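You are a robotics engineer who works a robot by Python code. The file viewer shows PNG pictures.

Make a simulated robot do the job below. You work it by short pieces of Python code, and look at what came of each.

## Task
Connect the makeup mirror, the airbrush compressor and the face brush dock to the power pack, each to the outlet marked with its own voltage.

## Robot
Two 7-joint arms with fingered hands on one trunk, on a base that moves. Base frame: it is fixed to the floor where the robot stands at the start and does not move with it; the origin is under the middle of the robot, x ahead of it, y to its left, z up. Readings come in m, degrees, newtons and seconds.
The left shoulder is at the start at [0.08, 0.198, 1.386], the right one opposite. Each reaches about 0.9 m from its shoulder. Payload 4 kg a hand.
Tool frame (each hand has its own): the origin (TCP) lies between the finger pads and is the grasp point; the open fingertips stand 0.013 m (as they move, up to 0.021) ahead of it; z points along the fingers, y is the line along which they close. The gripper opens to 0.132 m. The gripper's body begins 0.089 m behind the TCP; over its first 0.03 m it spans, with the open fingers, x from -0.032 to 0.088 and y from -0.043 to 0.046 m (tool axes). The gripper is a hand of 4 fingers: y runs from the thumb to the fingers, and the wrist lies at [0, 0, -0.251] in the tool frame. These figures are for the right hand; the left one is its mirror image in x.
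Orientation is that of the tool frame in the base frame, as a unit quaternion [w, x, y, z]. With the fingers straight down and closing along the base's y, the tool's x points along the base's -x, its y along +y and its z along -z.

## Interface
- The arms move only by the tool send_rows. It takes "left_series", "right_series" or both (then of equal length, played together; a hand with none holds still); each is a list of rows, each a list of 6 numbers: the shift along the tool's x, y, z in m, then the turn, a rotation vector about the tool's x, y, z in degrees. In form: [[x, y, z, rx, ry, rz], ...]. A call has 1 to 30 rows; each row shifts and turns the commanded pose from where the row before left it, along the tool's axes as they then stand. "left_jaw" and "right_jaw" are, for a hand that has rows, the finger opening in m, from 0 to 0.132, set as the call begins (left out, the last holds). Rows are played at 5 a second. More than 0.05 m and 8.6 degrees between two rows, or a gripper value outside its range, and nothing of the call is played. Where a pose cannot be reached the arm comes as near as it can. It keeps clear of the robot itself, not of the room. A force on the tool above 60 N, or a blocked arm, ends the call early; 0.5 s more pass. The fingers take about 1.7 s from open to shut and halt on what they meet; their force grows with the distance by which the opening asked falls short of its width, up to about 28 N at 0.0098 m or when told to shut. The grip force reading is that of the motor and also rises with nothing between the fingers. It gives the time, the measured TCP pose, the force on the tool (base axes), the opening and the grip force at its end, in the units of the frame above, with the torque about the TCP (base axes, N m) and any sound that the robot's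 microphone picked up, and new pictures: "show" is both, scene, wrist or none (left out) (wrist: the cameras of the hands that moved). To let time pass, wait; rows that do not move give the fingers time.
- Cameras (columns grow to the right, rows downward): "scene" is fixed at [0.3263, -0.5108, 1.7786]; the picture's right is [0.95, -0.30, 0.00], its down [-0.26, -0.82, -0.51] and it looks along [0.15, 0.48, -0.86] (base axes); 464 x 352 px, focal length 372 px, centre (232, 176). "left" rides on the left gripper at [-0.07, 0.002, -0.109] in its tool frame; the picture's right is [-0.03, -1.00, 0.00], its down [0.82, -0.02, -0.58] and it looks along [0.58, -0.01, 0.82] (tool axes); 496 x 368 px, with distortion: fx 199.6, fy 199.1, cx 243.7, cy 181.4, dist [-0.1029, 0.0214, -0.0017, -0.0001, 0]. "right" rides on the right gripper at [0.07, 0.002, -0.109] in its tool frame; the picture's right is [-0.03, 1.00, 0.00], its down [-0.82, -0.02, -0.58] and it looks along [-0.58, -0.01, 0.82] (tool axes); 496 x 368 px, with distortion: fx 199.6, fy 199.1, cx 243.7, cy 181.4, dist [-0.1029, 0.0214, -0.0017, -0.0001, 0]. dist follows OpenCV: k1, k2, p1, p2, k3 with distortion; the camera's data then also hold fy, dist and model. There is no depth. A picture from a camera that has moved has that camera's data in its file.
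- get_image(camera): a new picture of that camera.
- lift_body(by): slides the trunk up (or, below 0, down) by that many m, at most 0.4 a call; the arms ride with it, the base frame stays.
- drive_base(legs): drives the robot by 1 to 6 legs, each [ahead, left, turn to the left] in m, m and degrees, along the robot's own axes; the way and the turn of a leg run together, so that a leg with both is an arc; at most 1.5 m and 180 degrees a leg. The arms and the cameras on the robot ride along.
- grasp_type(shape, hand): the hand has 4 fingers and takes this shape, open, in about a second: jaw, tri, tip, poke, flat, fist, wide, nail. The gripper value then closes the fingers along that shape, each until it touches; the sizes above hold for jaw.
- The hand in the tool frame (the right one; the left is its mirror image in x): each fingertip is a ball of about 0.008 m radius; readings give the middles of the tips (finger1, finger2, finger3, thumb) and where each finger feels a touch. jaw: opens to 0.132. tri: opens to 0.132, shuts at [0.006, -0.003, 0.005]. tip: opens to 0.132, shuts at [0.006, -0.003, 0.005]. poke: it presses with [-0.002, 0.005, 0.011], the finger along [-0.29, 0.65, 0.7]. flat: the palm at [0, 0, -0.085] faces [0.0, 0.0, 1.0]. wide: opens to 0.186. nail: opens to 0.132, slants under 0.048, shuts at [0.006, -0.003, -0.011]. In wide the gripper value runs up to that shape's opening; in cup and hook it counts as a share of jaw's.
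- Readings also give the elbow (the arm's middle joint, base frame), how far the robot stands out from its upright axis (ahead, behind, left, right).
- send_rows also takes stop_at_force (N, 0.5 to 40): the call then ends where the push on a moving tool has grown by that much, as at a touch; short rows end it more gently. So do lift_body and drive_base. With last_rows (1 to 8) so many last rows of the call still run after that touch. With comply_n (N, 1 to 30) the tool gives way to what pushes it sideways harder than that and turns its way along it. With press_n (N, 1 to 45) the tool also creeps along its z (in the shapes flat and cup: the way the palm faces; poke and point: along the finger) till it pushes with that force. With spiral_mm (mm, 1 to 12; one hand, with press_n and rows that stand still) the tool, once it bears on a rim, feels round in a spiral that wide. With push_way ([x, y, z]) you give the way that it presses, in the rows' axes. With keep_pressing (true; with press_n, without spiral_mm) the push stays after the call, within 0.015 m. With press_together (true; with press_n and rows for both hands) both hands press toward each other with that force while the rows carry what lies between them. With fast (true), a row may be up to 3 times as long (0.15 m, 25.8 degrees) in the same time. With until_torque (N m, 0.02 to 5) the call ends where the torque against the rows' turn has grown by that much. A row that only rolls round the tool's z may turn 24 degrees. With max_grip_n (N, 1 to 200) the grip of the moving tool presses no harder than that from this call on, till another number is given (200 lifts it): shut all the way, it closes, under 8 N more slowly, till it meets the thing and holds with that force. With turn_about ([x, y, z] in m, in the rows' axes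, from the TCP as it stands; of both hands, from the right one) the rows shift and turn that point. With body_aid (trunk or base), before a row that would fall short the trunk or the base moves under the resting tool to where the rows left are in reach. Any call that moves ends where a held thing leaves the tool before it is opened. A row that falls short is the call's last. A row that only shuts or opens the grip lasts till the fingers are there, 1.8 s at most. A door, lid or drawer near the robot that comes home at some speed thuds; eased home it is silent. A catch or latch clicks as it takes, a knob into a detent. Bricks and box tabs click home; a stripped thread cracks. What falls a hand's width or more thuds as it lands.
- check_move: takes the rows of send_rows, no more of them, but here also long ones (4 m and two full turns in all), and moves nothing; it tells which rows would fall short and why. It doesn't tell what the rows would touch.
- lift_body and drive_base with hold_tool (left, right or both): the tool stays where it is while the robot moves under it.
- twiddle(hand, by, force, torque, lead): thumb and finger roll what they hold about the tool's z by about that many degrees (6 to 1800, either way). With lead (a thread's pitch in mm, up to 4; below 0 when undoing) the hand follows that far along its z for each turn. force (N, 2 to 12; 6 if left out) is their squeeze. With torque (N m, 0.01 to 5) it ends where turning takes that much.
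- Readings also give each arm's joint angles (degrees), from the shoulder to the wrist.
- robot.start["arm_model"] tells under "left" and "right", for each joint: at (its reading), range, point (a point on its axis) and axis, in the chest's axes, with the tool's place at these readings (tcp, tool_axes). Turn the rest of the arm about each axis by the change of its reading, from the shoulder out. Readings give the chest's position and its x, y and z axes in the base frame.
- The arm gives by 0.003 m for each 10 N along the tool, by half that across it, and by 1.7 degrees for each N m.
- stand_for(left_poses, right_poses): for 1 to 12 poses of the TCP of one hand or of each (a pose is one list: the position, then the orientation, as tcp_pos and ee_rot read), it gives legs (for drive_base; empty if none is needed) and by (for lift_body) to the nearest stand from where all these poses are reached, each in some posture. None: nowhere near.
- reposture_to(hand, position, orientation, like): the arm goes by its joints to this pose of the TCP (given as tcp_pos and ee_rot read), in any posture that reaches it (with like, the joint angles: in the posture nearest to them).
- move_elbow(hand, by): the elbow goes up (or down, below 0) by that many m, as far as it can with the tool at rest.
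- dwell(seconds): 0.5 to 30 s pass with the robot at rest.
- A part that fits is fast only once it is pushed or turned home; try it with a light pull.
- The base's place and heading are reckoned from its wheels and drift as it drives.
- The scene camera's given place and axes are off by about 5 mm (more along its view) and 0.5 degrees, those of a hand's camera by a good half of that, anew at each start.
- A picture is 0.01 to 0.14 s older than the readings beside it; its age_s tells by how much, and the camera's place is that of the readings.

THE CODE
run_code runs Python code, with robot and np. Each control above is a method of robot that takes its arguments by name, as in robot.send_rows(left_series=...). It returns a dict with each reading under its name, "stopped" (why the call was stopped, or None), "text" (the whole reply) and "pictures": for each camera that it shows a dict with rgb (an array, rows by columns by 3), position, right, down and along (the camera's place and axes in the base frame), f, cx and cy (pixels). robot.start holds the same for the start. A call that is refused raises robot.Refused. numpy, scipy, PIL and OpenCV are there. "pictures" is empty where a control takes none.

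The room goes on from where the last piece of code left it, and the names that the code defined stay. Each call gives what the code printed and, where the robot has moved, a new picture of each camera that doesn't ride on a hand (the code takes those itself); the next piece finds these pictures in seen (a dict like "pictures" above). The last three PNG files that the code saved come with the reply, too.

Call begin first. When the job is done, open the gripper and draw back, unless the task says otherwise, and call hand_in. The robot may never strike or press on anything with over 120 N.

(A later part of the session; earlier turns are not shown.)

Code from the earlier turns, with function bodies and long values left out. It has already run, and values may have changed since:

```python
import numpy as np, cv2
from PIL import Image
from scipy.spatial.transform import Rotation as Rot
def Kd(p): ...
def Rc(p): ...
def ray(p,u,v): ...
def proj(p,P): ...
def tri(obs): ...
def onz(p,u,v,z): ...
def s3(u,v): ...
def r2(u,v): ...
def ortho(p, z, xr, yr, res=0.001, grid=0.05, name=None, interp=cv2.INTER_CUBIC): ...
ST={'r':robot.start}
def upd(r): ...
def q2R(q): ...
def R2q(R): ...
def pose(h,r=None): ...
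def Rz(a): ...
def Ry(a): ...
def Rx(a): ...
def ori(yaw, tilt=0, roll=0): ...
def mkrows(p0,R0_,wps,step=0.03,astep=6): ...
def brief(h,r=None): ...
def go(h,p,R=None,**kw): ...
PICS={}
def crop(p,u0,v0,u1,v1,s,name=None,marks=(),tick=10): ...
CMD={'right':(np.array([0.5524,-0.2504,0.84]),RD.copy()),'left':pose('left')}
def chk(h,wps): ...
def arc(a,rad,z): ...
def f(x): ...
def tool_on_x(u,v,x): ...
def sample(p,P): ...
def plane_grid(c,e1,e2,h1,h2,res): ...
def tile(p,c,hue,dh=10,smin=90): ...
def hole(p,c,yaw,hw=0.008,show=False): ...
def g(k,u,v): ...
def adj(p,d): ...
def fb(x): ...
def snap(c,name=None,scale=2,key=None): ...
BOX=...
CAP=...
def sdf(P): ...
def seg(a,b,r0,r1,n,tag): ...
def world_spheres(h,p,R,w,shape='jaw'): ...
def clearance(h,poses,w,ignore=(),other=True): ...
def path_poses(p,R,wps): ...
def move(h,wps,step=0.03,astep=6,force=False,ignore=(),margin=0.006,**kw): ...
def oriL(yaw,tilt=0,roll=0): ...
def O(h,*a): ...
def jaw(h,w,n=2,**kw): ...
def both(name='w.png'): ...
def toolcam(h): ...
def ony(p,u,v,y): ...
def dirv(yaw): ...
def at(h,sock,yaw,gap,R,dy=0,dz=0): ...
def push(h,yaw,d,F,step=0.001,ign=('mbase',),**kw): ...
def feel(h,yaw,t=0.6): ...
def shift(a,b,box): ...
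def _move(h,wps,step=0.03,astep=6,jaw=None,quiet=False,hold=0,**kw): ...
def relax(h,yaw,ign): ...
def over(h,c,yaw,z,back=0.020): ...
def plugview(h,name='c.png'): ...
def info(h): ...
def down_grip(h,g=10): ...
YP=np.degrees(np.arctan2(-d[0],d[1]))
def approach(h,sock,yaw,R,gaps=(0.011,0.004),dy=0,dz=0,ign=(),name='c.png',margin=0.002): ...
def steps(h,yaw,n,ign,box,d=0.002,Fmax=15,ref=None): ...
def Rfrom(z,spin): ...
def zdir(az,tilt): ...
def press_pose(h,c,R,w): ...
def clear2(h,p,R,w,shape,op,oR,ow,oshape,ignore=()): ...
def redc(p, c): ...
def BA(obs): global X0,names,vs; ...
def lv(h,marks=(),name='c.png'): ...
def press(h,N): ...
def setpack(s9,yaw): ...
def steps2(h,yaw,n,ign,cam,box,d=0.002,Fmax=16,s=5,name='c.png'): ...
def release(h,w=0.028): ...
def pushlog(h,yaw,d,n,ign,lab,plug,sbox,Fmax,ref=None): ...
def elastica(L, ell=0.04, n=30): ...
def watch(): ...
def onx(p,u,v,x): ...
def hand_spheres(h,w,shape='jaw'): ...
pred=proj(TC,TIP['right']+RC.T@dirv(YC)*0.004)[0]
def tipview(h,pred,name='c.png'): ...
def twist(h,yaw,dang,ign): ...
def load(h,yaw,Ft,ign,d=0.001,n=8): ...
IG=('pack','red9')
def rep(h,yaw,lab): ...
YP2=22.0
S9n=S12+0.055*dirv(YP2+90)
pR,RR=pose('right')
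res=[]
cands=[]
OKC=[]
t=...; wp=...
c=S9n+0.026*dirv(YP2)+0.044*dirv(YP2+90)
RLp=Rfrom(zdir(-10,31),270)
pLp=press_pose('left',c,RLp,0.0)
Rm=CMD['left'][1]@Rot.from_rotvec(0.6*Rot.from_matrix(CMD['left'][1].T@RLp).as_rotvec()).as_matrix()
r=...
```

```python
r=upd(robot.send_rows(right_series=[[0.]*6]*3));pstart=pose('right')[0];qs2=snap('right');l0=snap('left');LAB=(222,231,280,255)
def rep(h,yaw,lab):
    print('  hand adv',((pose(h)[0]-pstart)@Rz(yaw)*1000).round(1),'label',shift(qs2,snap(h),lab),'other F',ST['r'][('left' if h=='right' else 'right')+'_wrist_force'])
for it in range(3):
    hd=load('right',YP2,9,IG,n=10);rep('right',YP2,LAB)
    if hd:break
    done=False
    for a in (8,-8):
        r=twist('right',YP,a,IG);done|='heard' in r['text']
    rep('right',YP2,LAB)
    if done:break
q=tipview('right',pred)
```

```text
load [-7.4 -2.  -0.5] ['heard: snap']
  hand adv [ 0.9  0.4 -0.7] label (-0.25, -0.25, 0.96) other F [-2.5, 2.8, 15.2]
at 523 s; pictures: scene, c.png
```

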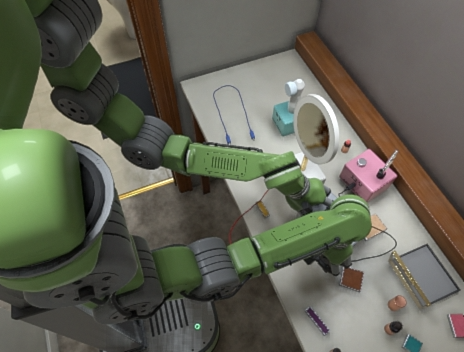

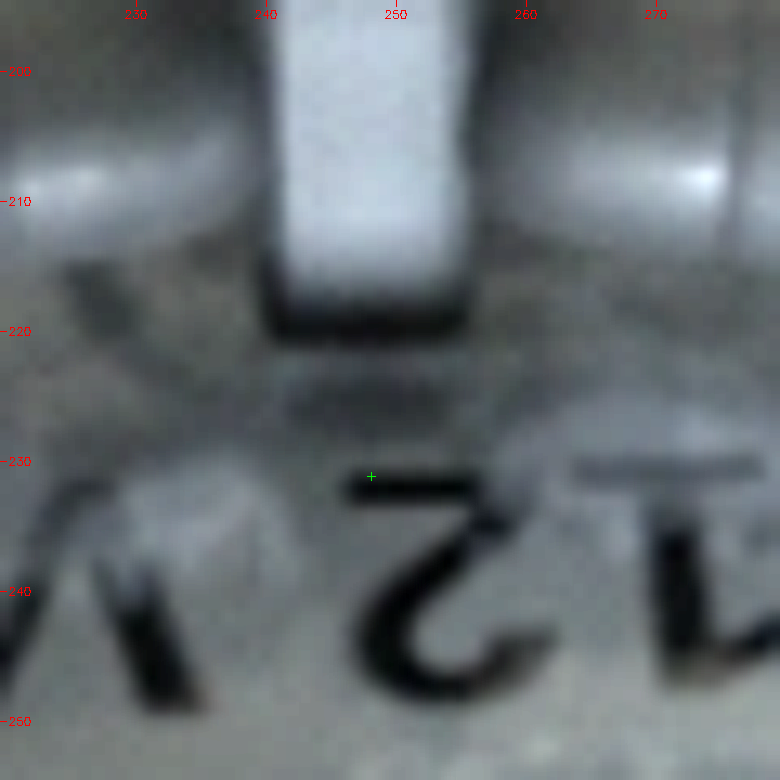

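```python
hd=load('right',YP2,11.5,IG,n=7);rep('right',YP2,LAB)
for a in (8,-8): r=twist('right',YP,a,IG)
rep('right',YP2,LAB);q=tipview('right',pred)
relax('right',YP2,IG);release('right',0.022)
CMD['right']=(pose('right')[0],ori(YP))
q=snap('right','w.png')
```

```text
!! off by [-0.0038 -0.0029 -0.0029] 0.3
!! off by [-0.0044 -0.0032 -0.001 ] 0.4
!! off by [-0.0038 -0.0039 -0.0024] 0.3
load [-11.7  -2.6   1.1] []
  hand adv [ 3.9 -0.5 -0.4] label (-0.25, -2.25, 0.92) other F [-1.1, 2.0, 14.5]
twist 8 [-11.   -2.    1.1] [] None
twist -8 [-12.3  -3.1   1.2] [] None
  hand adv [4.8 0.6 0.7] label (-0.5, -2.5, 0.9) other F [-2.0, 2.8, 14.3]
mean F [-12.86  -2.7    1.33] M [0.1, -0.11, -0.05] pos [0.653, -0.2804, 0.8314]
mean F [-6.35 -1.49 -0.46] M [0.06, 0.01, -0.06] pos [0.653, -0.2807, 0.8316]
mean F [-0.27 -0.72 -2.06] M [0.0, 0.03, 0.01] pos [0.6544, -0.2809, 0.8332]
 grip 9.7 [-3.5, -1.8, 1.1] None
 grip 7.1 [-2.7, -2.8, 1.3] None
 grip 3.7 [-2.5, -1.4, 0.8] None
 grip 1.8 [-1.2, -0.5, 0.3] None
right pos [ 0.6552 -0.2818  0.8323] z [ 0.002 -0.002 -1.   ] y [-0.335  0.942 -0.002] F [0.2, -0.1, -0.3] open 0.0136 grip 0.0 stop None t 538.0
right pos [ 0.6552 -0.282   0.8323] z [ 0.002 -0.002 -1.   ] y [-0.335  0.942 -0.002] F [0.8, -0.4, -0.3] open 0.0206 grip 0.0 stop None t 539.0
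at 539 s; pictures: scene, c.png, w.png
```

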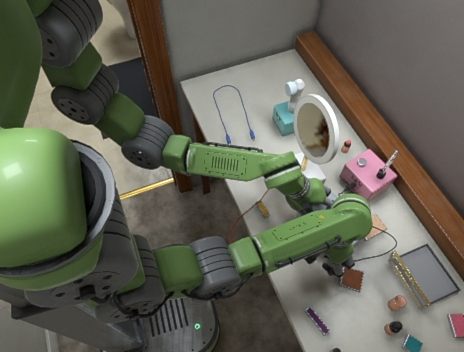

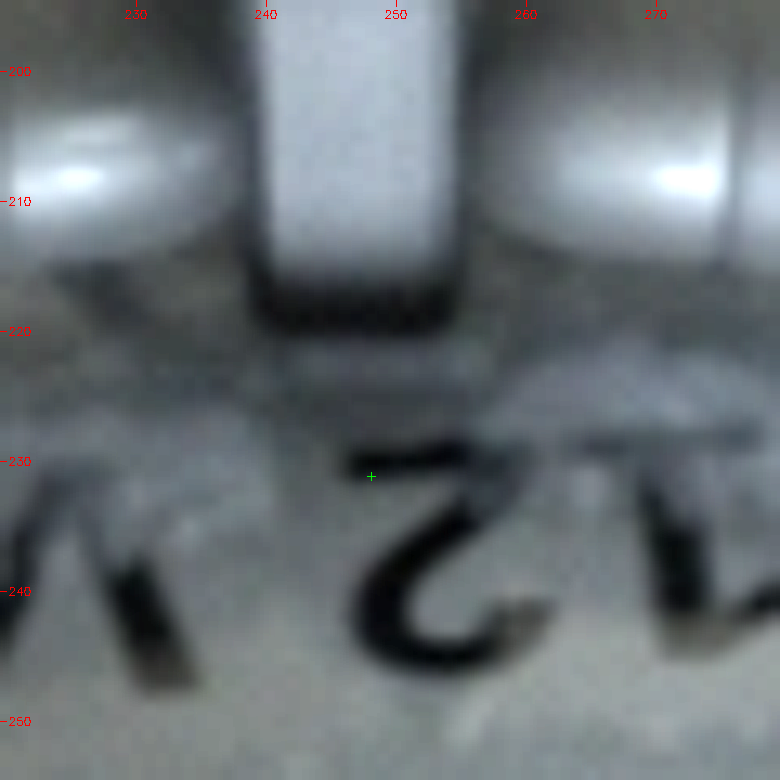

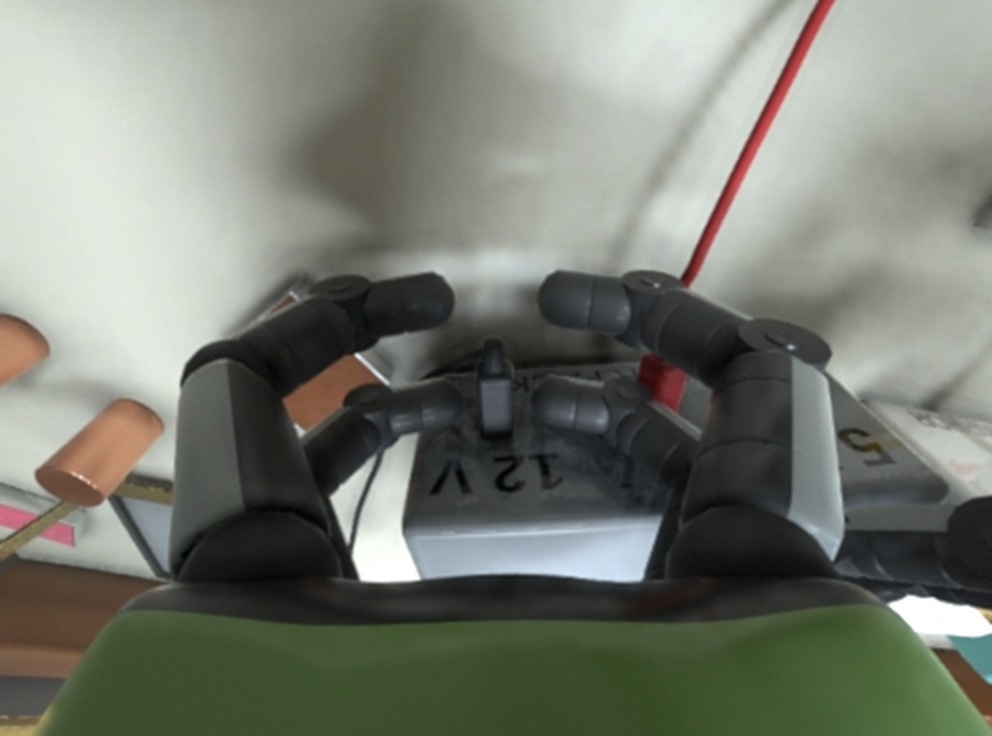

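```python
r=go('right',CMD['right'][0]-0.004*dirv(YP)+[0,0,0.025],step=0.005,ignore=('pack','red9'),margin=-0.01,stop_at_force=4)
r=go('right',CMD['right'][0]+[-0.01,-0.03,0.06],step=0.012,ignore=('pack','red9'),margin=-0.005)
CMD['left']=(pose('left')[0],RLp)
r=go('left',CMD['left'][0]+[-0.005,0,0.03],step=0.008,ignore=('pack',),margin=-0.005)
r=upd(robot.dwell(seconds=0.5));CMD['left']=(pose('left')[0],RLp)
r=move('left',[((0.62,-0.12,0.93),RLp),((0.55,0.0,0.96),Rm),((0.55,0.15,0.95),oriL(-60))],step=0.02,margin=0.008)
r=go('right',(0.715,-0.215,0.93),ori(22),hold=2,margin=0.008)
q=snap('right','w.png',key='top1');crop(q,130,20,370,110,6,'c.png');print(q['position'])
```

```text
clear [(-0.0016, 'pack', 'prox'), (0.0209, 'red9', 'prox')]
right pos [ 0.6502 -0.2822  0.8573] z [ 0.002 -0.002 -1.   ] y [-0.335  0.942 -0.002] F [0.3, 0.1, -1.0] open 0.0206 grip 0.1 stop None t 540.6
  clear [(0.0177, 'pack', 'prox'), (0.0296, 'otherarm', 'prox')]
right pos [ 0.6393 -0.3112  0.9166] z [ 0.004 -0.001 -1.   ] y [-0.335  0.942 -0.003] F [-0.7, 0.8, -0.4] open 0.0206 grip 0.1 stop None t 542.3
  clear [(0.0161, 'pack', 'prox'), (0.0214, 'ring', 'prox')]
!! off by [-0.0008  0.0012 -0.0112] 0.3
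left pos [ 0.6739 -0.1687  0.9115] z [ 0.511 -0.087 -0.855] y [-0.842  0.15  -0.518] F [0.5, -0.2, -0.1] open 0.0003 grip 5.0 stop None t 543.5
  clear [(0.0168, 'pack', 'finger'), (0.0178, 'ring', 'prox')]
left pos [0.5505 0.1505 0.9526] z [ 0.008 -0.002 -1.   ] y [-0.866 -0.5   -0.006] F [-0.8, 0.6, 0.8] open 0.0003 grip 5.2 stop None t 548.5
  clear [(0.0427, 'ring', 'body'), (0.0438, 'pack', 'finger')]
right pos [ 0.7127 -0.2145  0.9272] z [ 0.    -0.002 -1.   ] y [-0.371  0.929 -0.002] F [-0.4, 0.1, 0.2] open 0.0205 grip 0.1 stop None t 550.5
[ 0.6486 -0.2392  1.0371]
at 551 s; pictures: scene, w.png, c.png
```

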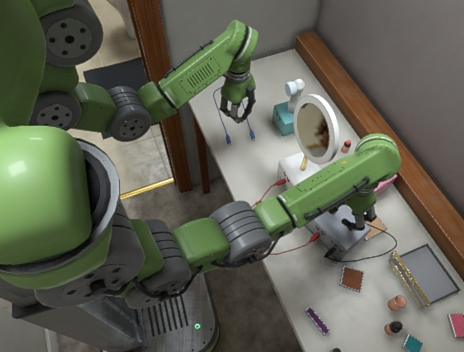

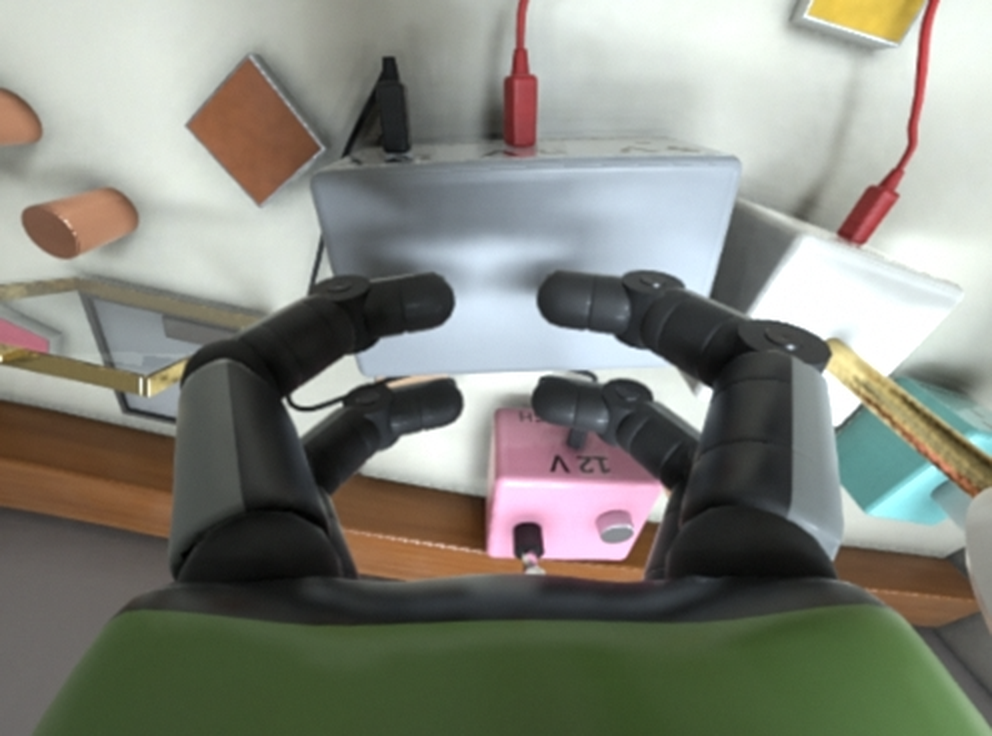

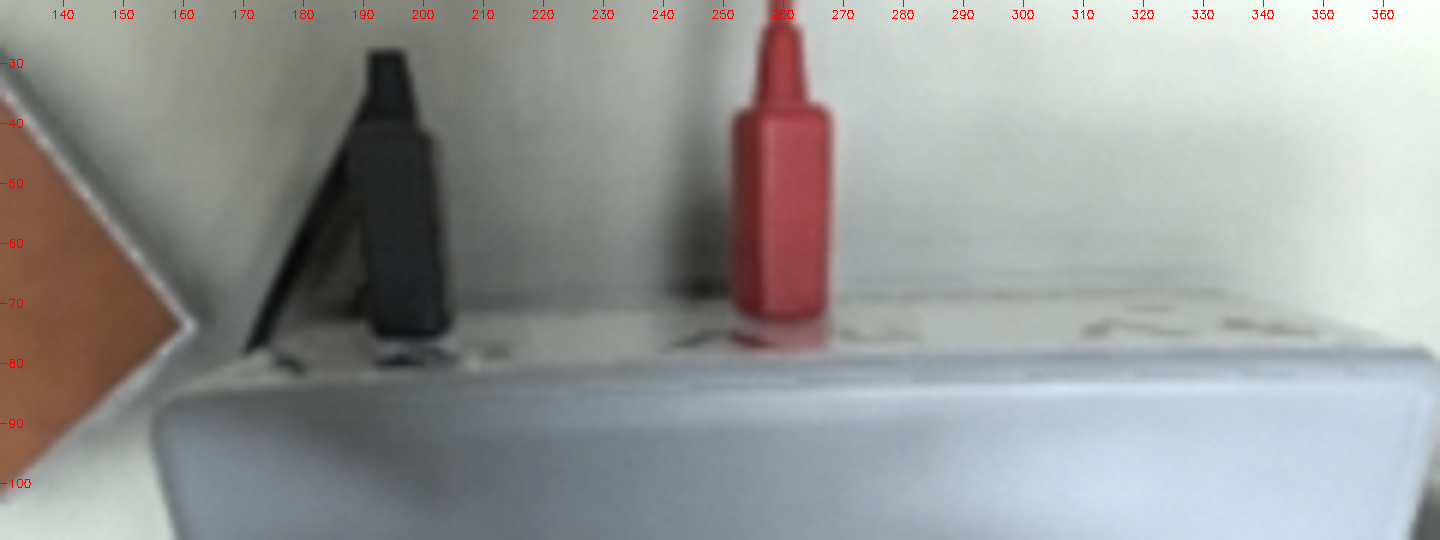

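```python
r=go('right',(0.715,-0.225,0.95),ori(112),hold=2,margin=0.008)
r=upd(robot.grasp_type(shape='jaw',hand='right'));brief('right')
q=snap('right','w.png',key='top2')
a=ortho(PICS['top1'],0.8795,(0.6,0.82),(-0.33,-0.08),0.0003,grid=0.02);b=ortho(q,0.8795,(0.6,0.82),(-0.33,-0.08),0.0003,grid=0.02);c_=ortho(PICS['v1'],0.8795,(0.6,0.82),(-0.33,-0.08),0.0003,grid=0.02,name='o2.png')
Image.fromarray(np.hstack([a,b])).save('o.png')
```

```text
clear [(0.0427, 'ring', 'body'), (0.0534, 'pack', 'finger')]
right pos [ 0.7135 -0.2228  0.948 ] z [ 0. -0. -1.] y [-0.929 -0.371  0.   ] F [0.0, -0.2, -0.7] open 0.0205 grip 0.1 stop None t 554.0
right pos [ 0.7135 -0.2228  0.9479] z [ 0. -0. -1.] y [-0.929 -0.371  0.   ] F [-0.1, 0.5, -0.8] open 0.1269 grip 0.1 stop None t 554.9
at 555 s; pictures: scene, w.png, o2.png, o.png
```

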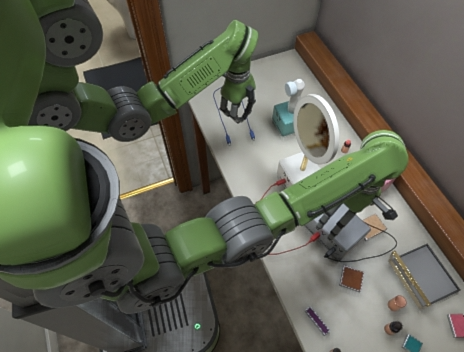

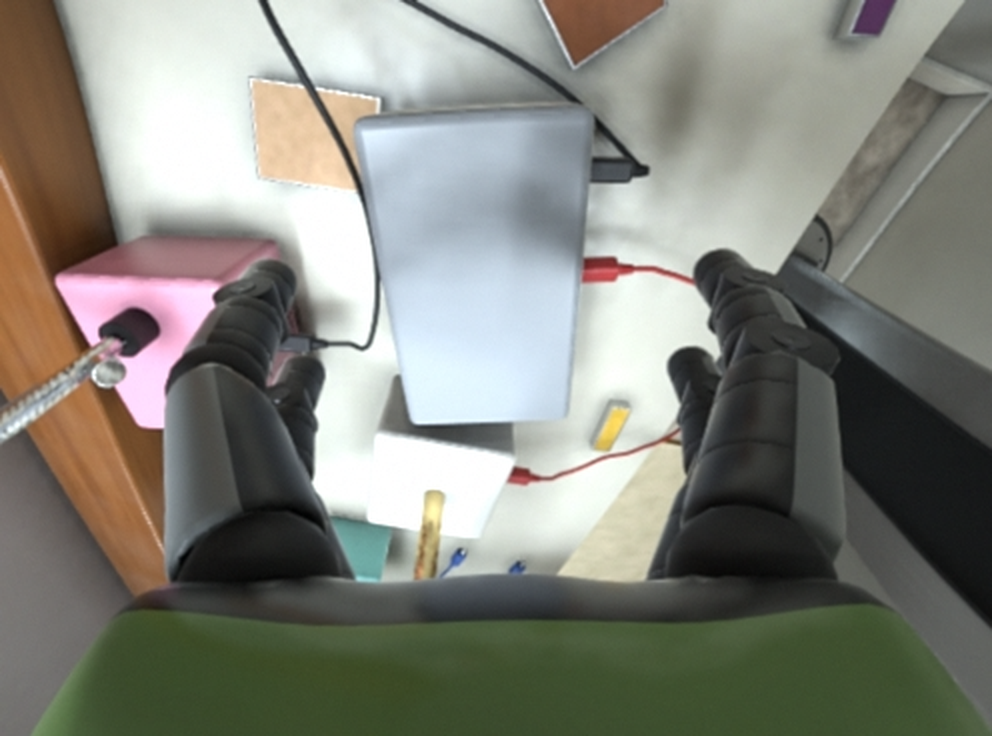

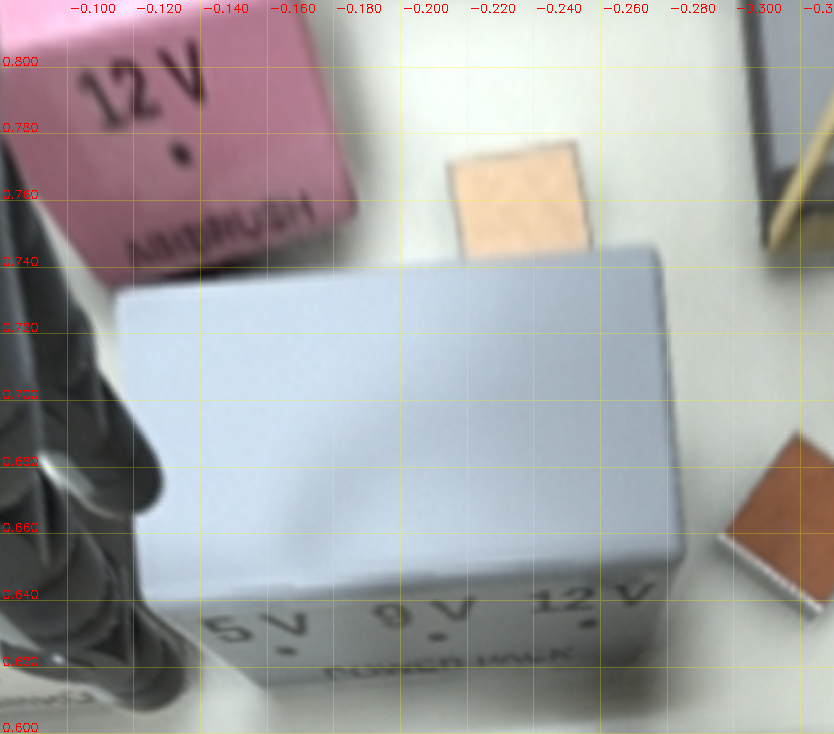

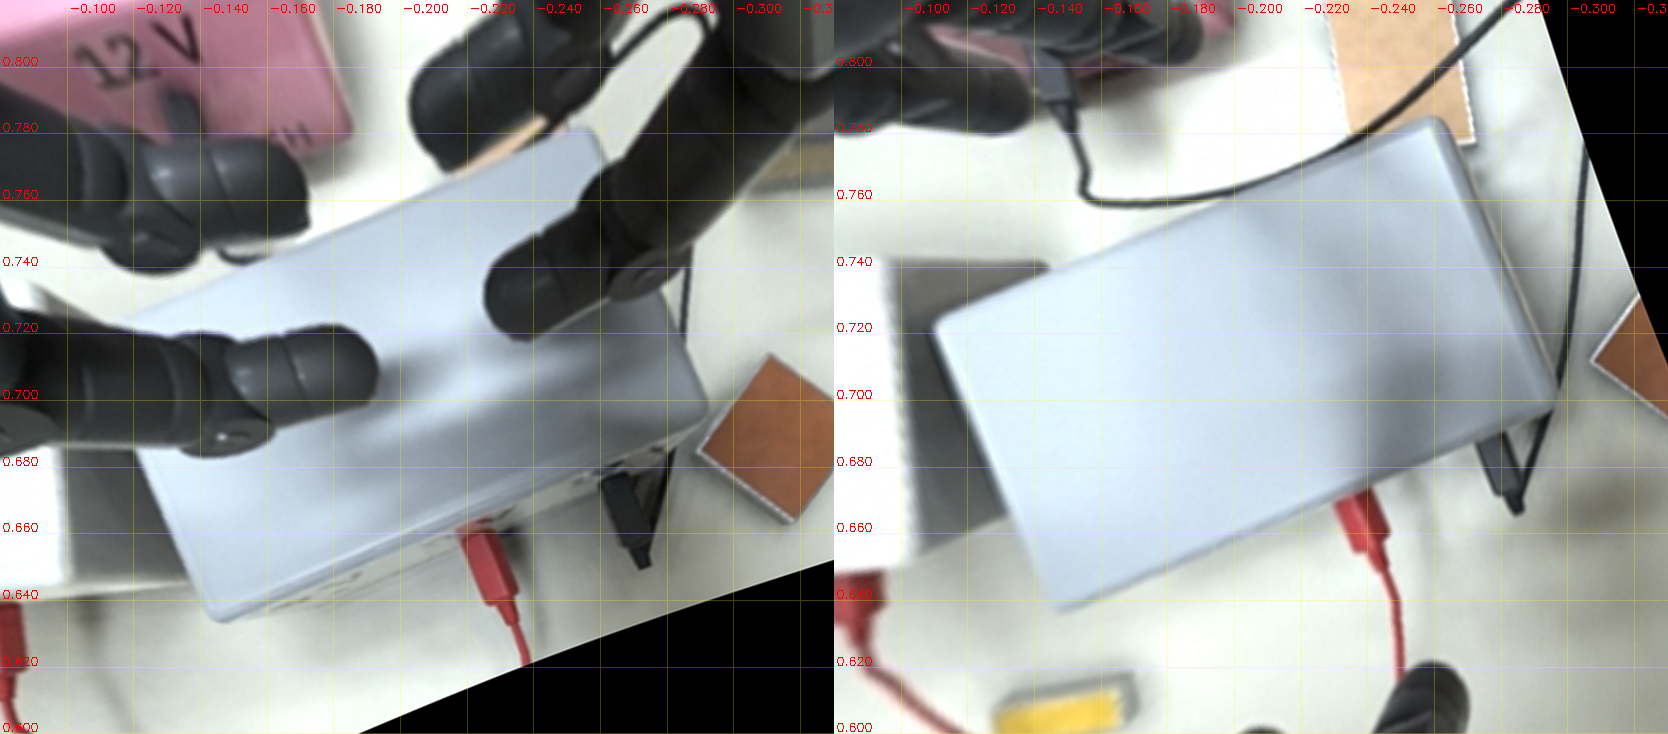

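```python
PC0=np.array([0.6928,-0.1998]);PC=np.array([0.7105,-0.2028]);BOX['pack']=[(PC[0],PC[1],0.8395),(0.048,0.082,0.041),22]
S12n=np.r_[PC,0.84]-0.0478*dirv(22)-0.055*dirv(112);CAP['blk12']=[tuple(S12n-0.006*dirv(22)),tuple(S12n-0.036*dirv(22)),0.0075]
off=-0.012
g0=np.r_[PC,0.872]+off*dirv(112);g1=np.r_[PC0,0.872]+off*dirv(94.8)
r=jaw('right',0.125,2,max_grip_n=22)
r=go('right',g0+[0,0,0.03],ori(112),step=0.015,hold=1)
r=go('right',g0,step=0.004,stop_at_force=3,margin=0.003)
if not r['stopped']:
    r=jaw('right',0.0,6,max_grip_n=8);r=jaw('right',0.0,3,max_grip_n=22);info('right')
q=snap('right','w.png')
```

```text
right pos [ 0.7135 -0.2228  0.948 ] z [ 0. -0. -1.] y [-0.929 -0.371  0.   ] F [-0.6, -0.2, 0.3] open 0.1205 grip 0.0 stop None t 556.0
  clear [(0.0181, 'pack', 'finger'), (0.0415, 'red9', 'finger')]
right pos [ 0.7124 -0.2104  0.8998] z [ 0. -0. -1.] y [-0.929 -0.371  0.   ] F [-0.9, -0.2, 0.0] open 0.1245 grip 0.0 stop None t 557.2
  clear [(0.0106, 'pack', 'finger'), (0.0115, 'red9', 'finger')]
right pos [ 0.7132 -0.2125  0.8695] z [ 0. -0. -1.] y [-0.929 -0.371  0.   ] F [-0.6, 0.7, 0.6] open 0.1245 grip 0.1 stop None t 559.1
right pos [ 0.7131 -0.2125  0.869 ] z [-0.001 -0.002 -1.   ] y [-0.927 -0.375  0.002] F [1.2, 0.2, -0.3] open 0.095 grip 7.8 stop None t 561.3
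right pos [ 0.7136 -0.2123  0.8692] z [-0.001 -0.002 -1.   ] y [-0.927 -0.375  0.002] F [3.2, 1.2, -0.3] open 0.0922 grip 22.4 stop None t 562.0
 tips [[0.0179, 0.0522, 0.0048], [-0.0179, 0.0525, 0.0046], [-0.0178, -0.0565, 0.0048], [0.0186, -0.0572, 0.0052]] touch [[0.0185, 0.0465, 0.0048], [-0.0183, 0.0472, 0.0051], [-0.0181, -0.052, 0.0047], [0.0187, -0.0524, 0.0013]]
at 562 s; pictures: scene, w.png
```

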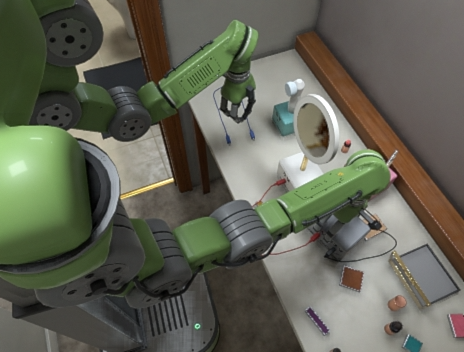

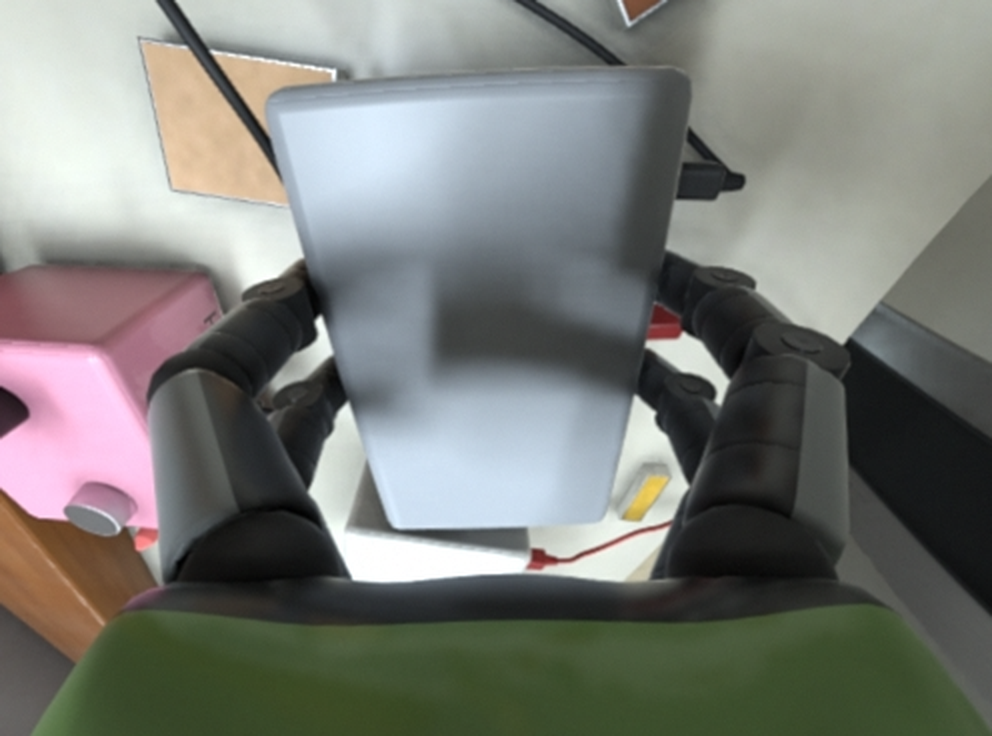

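```python
r=go('right',g1+[-0.001,0,0.0015],ori(94),step=0.002,astep=1.2,stop_at_force=16,ignore=('pack','red9','blk12'),margin=-0.03,hold=2)
print(r['right_moment']);info('right')
q=snap('right','w.png');ortho(q,0.8795,(0.6,0.82),(-0.33,-0.08),0.0003,grid=0.02,name='o.png');
```

```text
clear [(0.021, 'pack', 'prox'), (0.0452, 'ring', 'block')]
right pos [ 0.6914 -0.2115  0.8694] z [-0.004 -0.004 -1.   ] y [-0.997 -0.073  0.004] F [2.8, -2.6, -1.4] open 0.0916 grip 21.5 stop None t 565.6
[-0.01, 0.02, 0.1]
 tips [[0.0179, 0.0522, 0.0048], [-0.0179, 0.0525, 0.0046], [-0.0178, -0.0565, 0.0048], [0.0197, -0.0581, 0.0059]] touch [[0.0182, 0.0467, 0.0046], [-0.0181, 0.0483, 0.0053], [-0.0175, -0.0522, 0.005], [0.0184, -0.053, 0.0019]]
at 566 s; pictures: scene, w.png, o.png
```

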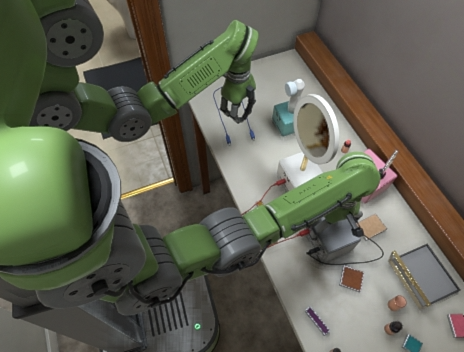

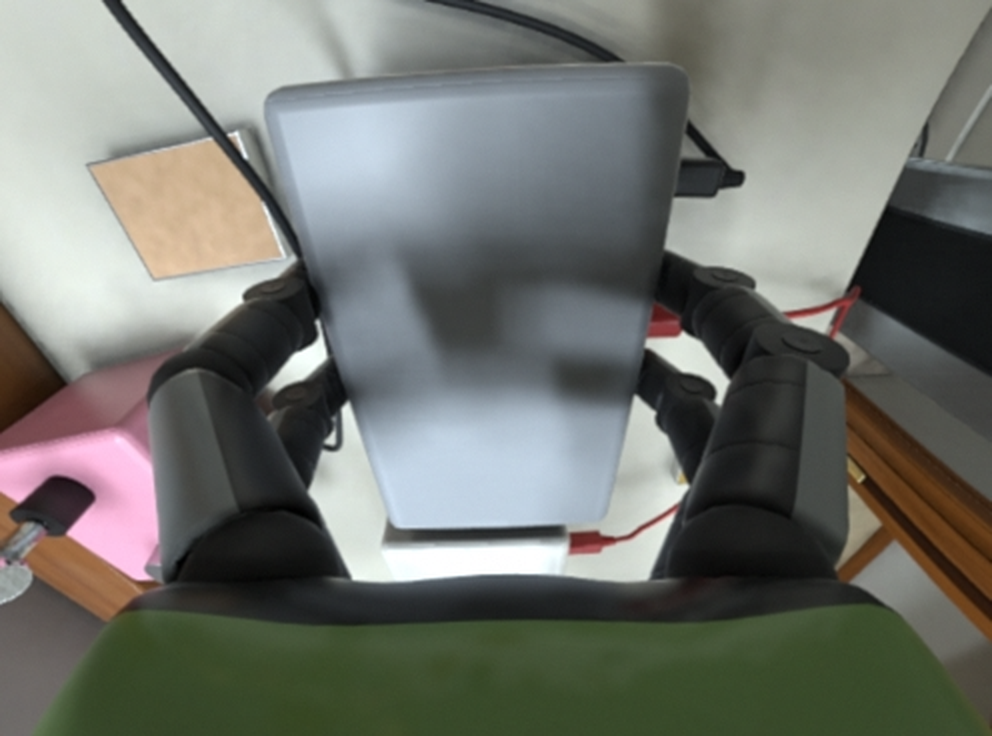

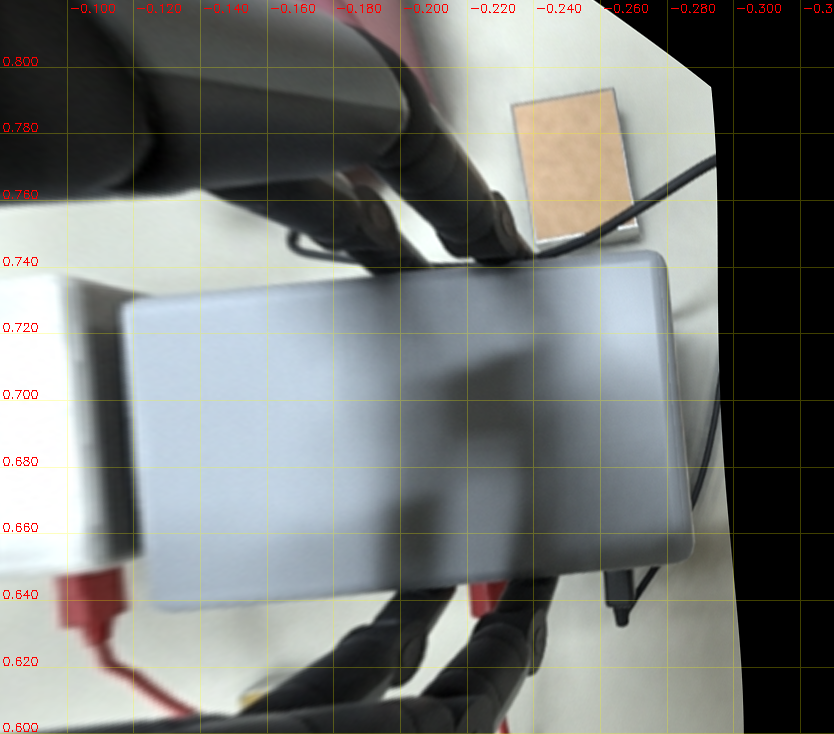

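```python
for g_ in (16,10,6,3,2):
    r=upd(robot.send_rows(right_series=[[0.]*6]*3,right_jaw=0.0,max_grip_n=g_));print(r['right_grip_force'],r['right_wrist_force'],r['stopped'])
r=jaw('right',0.106,3,stop_at_force=10);r=jaw('right',0.122,3,stop_at_force=10)
BOX['pack']=[(0.691,-0.202,0.8395),(0.048,0.082,0.041),5.3];YP=5.3
S9=np.array([0.691,-0.202,0.84])-0.0478*dirv(YP);S5=S9+0.055*dirv(YP+90);S12=S9-0.055*dirv(YP+90)
CAP['red9']=[tuple(S9-0.006*dirv(YP)),tuple(S9-0.036*dirv(YP)),0.0075];CAP['blk12']=[tuple(S12-0.006*dirv(YP)),tuple(S12-0.036*dirv(YP)),0.0075]
CMD['right']=(pose('right')[0],ori(94))
r=go('right',CMD['right'][0]+[0,-0.003,0.05],step=0.006,ignore=('pack',),margin=0,stop_at_force=4)
r=go('right',(0.70,-0.27,0.97),hold=1)
q=snap('right','w.png',key='top3')
```

```text
15.7 [1.6, -2.6, -1.7] None
10.1 [1.3, -3.8, -0.2] None
6.2 [1.4, -3.3, -0.7] None
2.9 [1.8, -2.5, -0.9] None
1.6 [1.2, -2.5, -1.3] None
right pos [ 0.6906 -0.2105  0.8724] z [-0.004 -0.002 -1.   ] y [-0.997 -0.072  0.004] F [0.0, 0.9, 0.1] open 0.1058 grip 0.0 stop None t 571.7
right pos [ 0.6906 -0.2106  0.8724] z [-0.004 -0.002 -1.   ] y [-0.997 -0.072  0.004] F [-0.3, -0.5, 0.9] open 0.1203 grip 0.2 stop None t 572.9
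  clear [(0.0217, 'red9', 'finger'), (0.0309, 'blk12', 'finger')]
right pos [ 0.6918 -0.2115  0.923 ] z [-0.004 -0.002 -1.   ] y [-0.997 -0.072  0.004] F [0.6, 0.3, 0.1] open 0.1203 grip 0.0 stop None t 575.3
  clear [(0.0388, 'pack', 'finger'), (0.0465, 'ring', 'block')]
right pos [ 0.7023 -0.2707  0.9707] z [-0.004 -0.002 -1.   ] y [-0.997 -0.072  0.004] F [0.2, 0.3, -0.4] open 0.1203 grip 0.1 stop None t 576.5
at 576 s; pictures: scene, w.png
```

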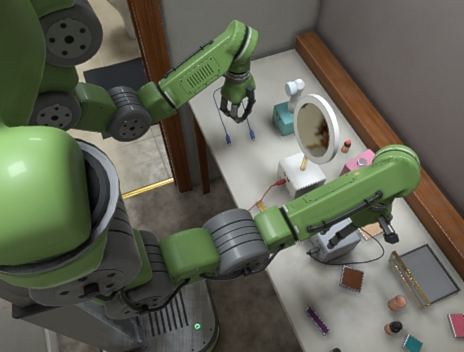

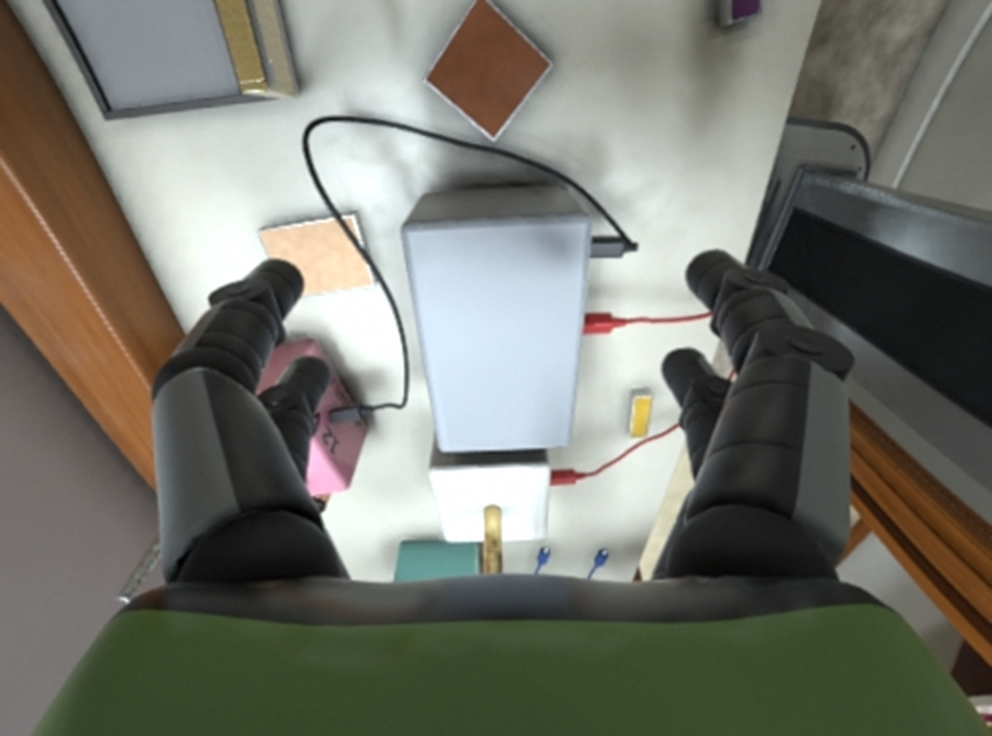

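```python
r=jaw('right',0.03,4)
r=go('right',(0.55,-0.36,0.98),ori(20))
r=upd(robot.drive_base(legs=[[0,0.14,0]]));print(r['robot x, y, heading'],r['stopped'],r['chest position'])
r=upd(robot.send_rows(left_series=[[0.]*6]*2,right_series=[[0.]*6]*2,left_jaw=0.11))
CMD['left']=(pose('left')[0],oriL(-60));CMD['right']=(pose('right')[0],ori(20))
ims=[]
for k,p,R in [('d1',(0.60,0.27,0.95),oriL(-45,10)),('d2',(0.58,0.17,0.90),oriL(0,20)),('d3',(0.61,0.175,0.86),oriL(3,5)),('d4',(0.59,0.12,0.93),oriL(35,15))]:
    r=go('left',p,R,hold=2,margin=0.015);ims.append(snap('left',key=k)['rgb'])
Image.fromarray(np.vstack([np.hstack(ims[:2]),np.hstack(ims[2:])])).resize((1488,1104),Image.LANCZOS).save('w.png')
```

```text
right pos [ 0.7022 -0.2707  0.9707] z [-0.004 -0.002 -1.   ] y [-0.997 -0.072  0.004] F [-0.1, 0.3, -0.7] open 0.0301 grip 0.1 stop None t 579.2
  clear [(0.077, 'pack', 'finger'), (0.1032, 'ring', 'block')]
right pos [ 0.5503 -0.3589  0.9802] z [ 0.002  0.002 -1.   ] y [-0.343  0.939  0.002] F [0.4, 0.7, 0.7] open 0.0305 grip 0.1 stop None t 582.3
[0.1329, 0.0249, -0.2] None [0.1334, 0.0248, 1.3924]
  clear [(0.1086, 'wallL', 'cam'), (0.1089, 'dock', 'finger')]
left pos [0.6011 0.2699 0.9512] z [ 0.131 -0.121 -0.984] y [-0.705 -0.709 -0.007] F [-1.6, 0.2, 0.2] open 0.1085 grip 0.0 stop None t 587.4
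  clear [(0.0826, 'table', 'finger'), (0.0883, 'dock', 'finger')]
left pos [0.5816 0.1713 0.9004] z [ 0.347  0.    -0.938] y [ 0. -1.  0.] F [0.5, -0.4, 0.1] open 0.1085 grip 0.0 stop None t 589.5
  clear [(0.047, 'table', 'finger'), (0.0487, 'bhead', 'block')]
left pos [0.6117 0.174  0.8605] z [ 0.096  0.005 -0.995] y [ 0.056 -0.998  0.001] F [0.0, -0.3, 0.6] open 0.1085 grip 0.1 stop None t 590.8
  clear [(0.0487, 'ring', 'prox'), (0.053, 'bhead', 'block')]
left pos [0.5897 0.1199 0.9322] z [ 0.22   0.151 -0.964] y [ 0.575 -0.818  0.003] F [0.5, 0.7, 0.2] open 0.1085 grip 0.1 stop None t 592.8
at 593 s; pictures: scene, w.png
```

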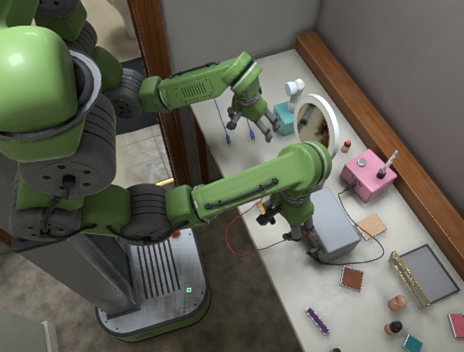

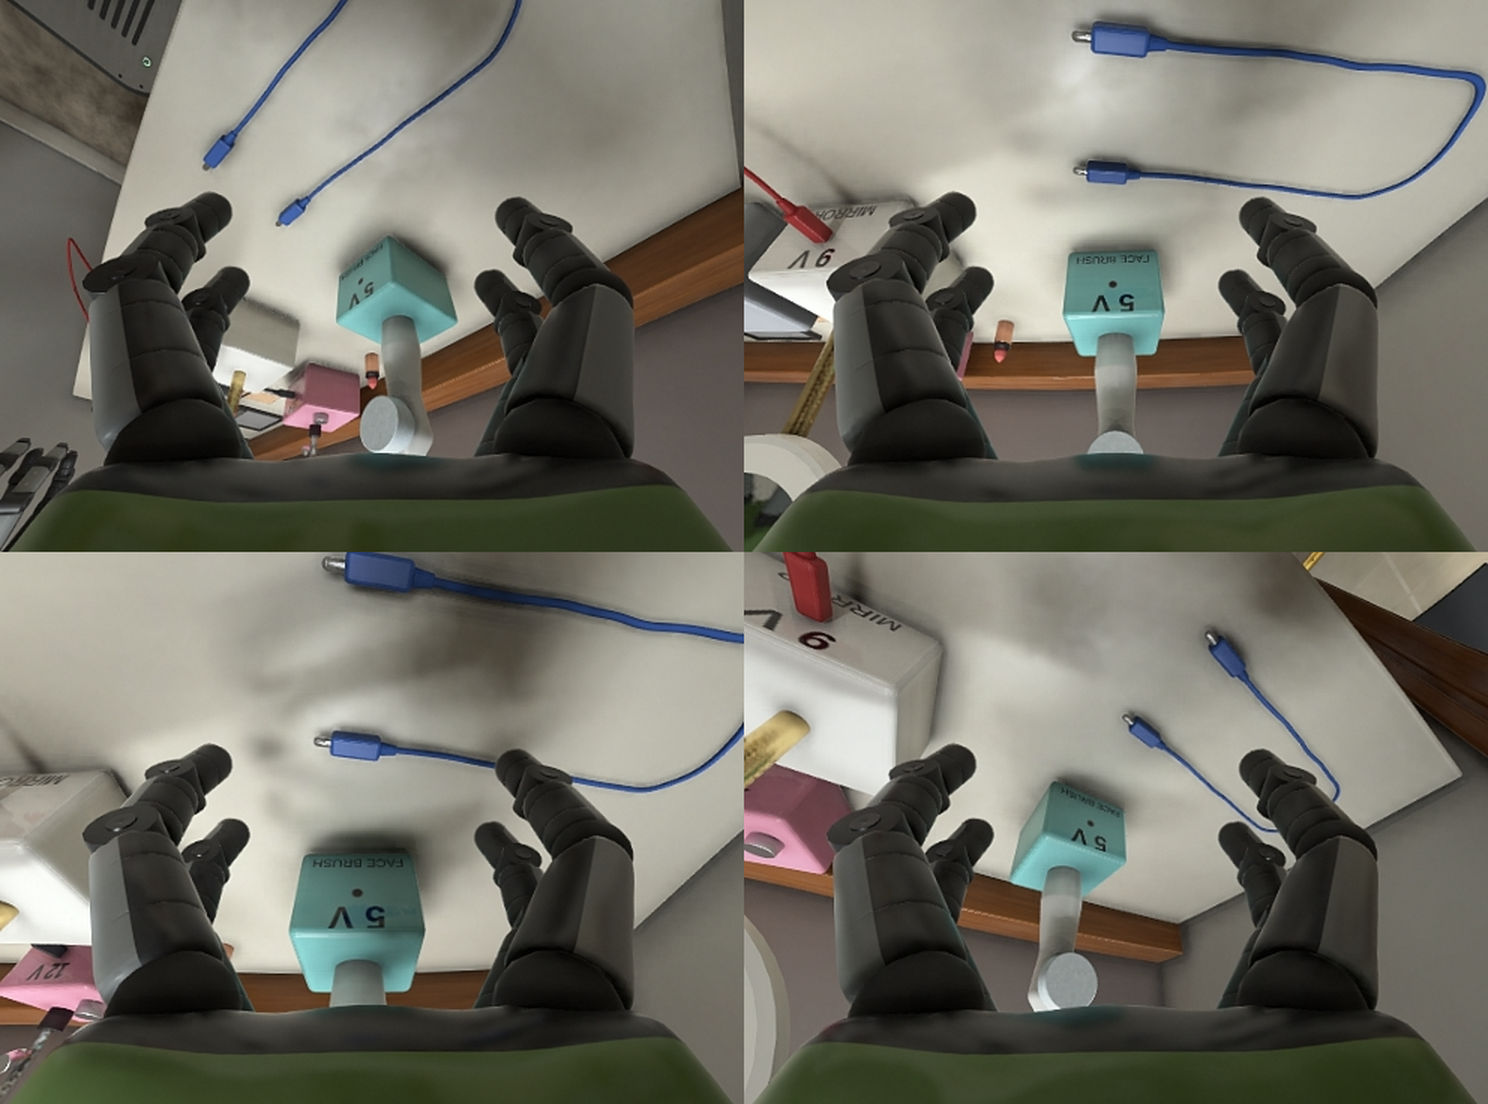

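```python
P0,_=tri([g('d1',360,281),g('d2',1113,284),g('d3',357,893),g('d4',1090,824)]);print(P0,_)
ob=[(PICS[k],*hole(PICS[k],P0,3)[0]) for k in ['d1','d2','d3','d4']];SD,_=tri(ob);print(SD,_)
print('head face',tri([g('d1',375,425),g('d4',1069,978)]))
print('front top L',tri([g('d2',1165,316),g('d3',424,934),g('d4',1126,862)]),'front top R',tri([g('d2',1063,314),g('d3',290,931),g('d4',1058,838)]))
print('b1',tri([g('d1',292,211),g('d2',1107,171),g('d3',355,745),g('d4',1145,733)]),'b2',tri([g('d1',219,153),g('d2',1121,40),g('d3',380,572),g('d4',1228,657)]))
a=ortho(PICS['d1'],0.880,(0.66,0.82),(0.09,0.26),0.00025,grid=0.01);b=ortho(PICS['d4'],0.880,(0.66,0.82),(0.09,0.26),0.00025,grid=0.01)
Image.fromarray(np.hstack([a,b])).save('o.png')
```

```text
[0.6944 0.1764 0.8436] [array([0.3, 1.4]), array([ 0. , -0.2]), array([ 0.4, -1.2]), array([ 0.4, -0.3])]
[0.6946 0.1762 0.843 ] [array([0.2, 1.3]), array([ 0.3, -0.4]), array([ 0.2, -1.2]), array([ 0.2, -0. ])]
head face (array([0.711 , 0.1765, 0.9742]), [array([-0. , -0.3]), array([-0.1,  0.3])])
front top L (array([0.6936, 0.217 , 0.8726]), [array([-0.9, -0.8]), array([ 0.3, -0.9]), array([0.1, 1.4])]) front top R (array([0.6812, 0.14  , 0.8819]), [array([1. , 1.8]), array([-0.3, -0.2]), array([-0.1, -1.8])])
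b1 (array([0.6081, 0.1697, 0.8063]), [array([0.3, 1.2]), array([0.4, 0. ]), array([ 1. , -1.1]), array([-0.1, -0.7])]) b2 (array([0.5285, 0.1745, 0.8075]), [array([ 0. , -0.2]), array([-0.5, -0.2]), array([-0. , -0.8]), array([-0.3,  0.7])])
at 593 s; pictures: o.png
```

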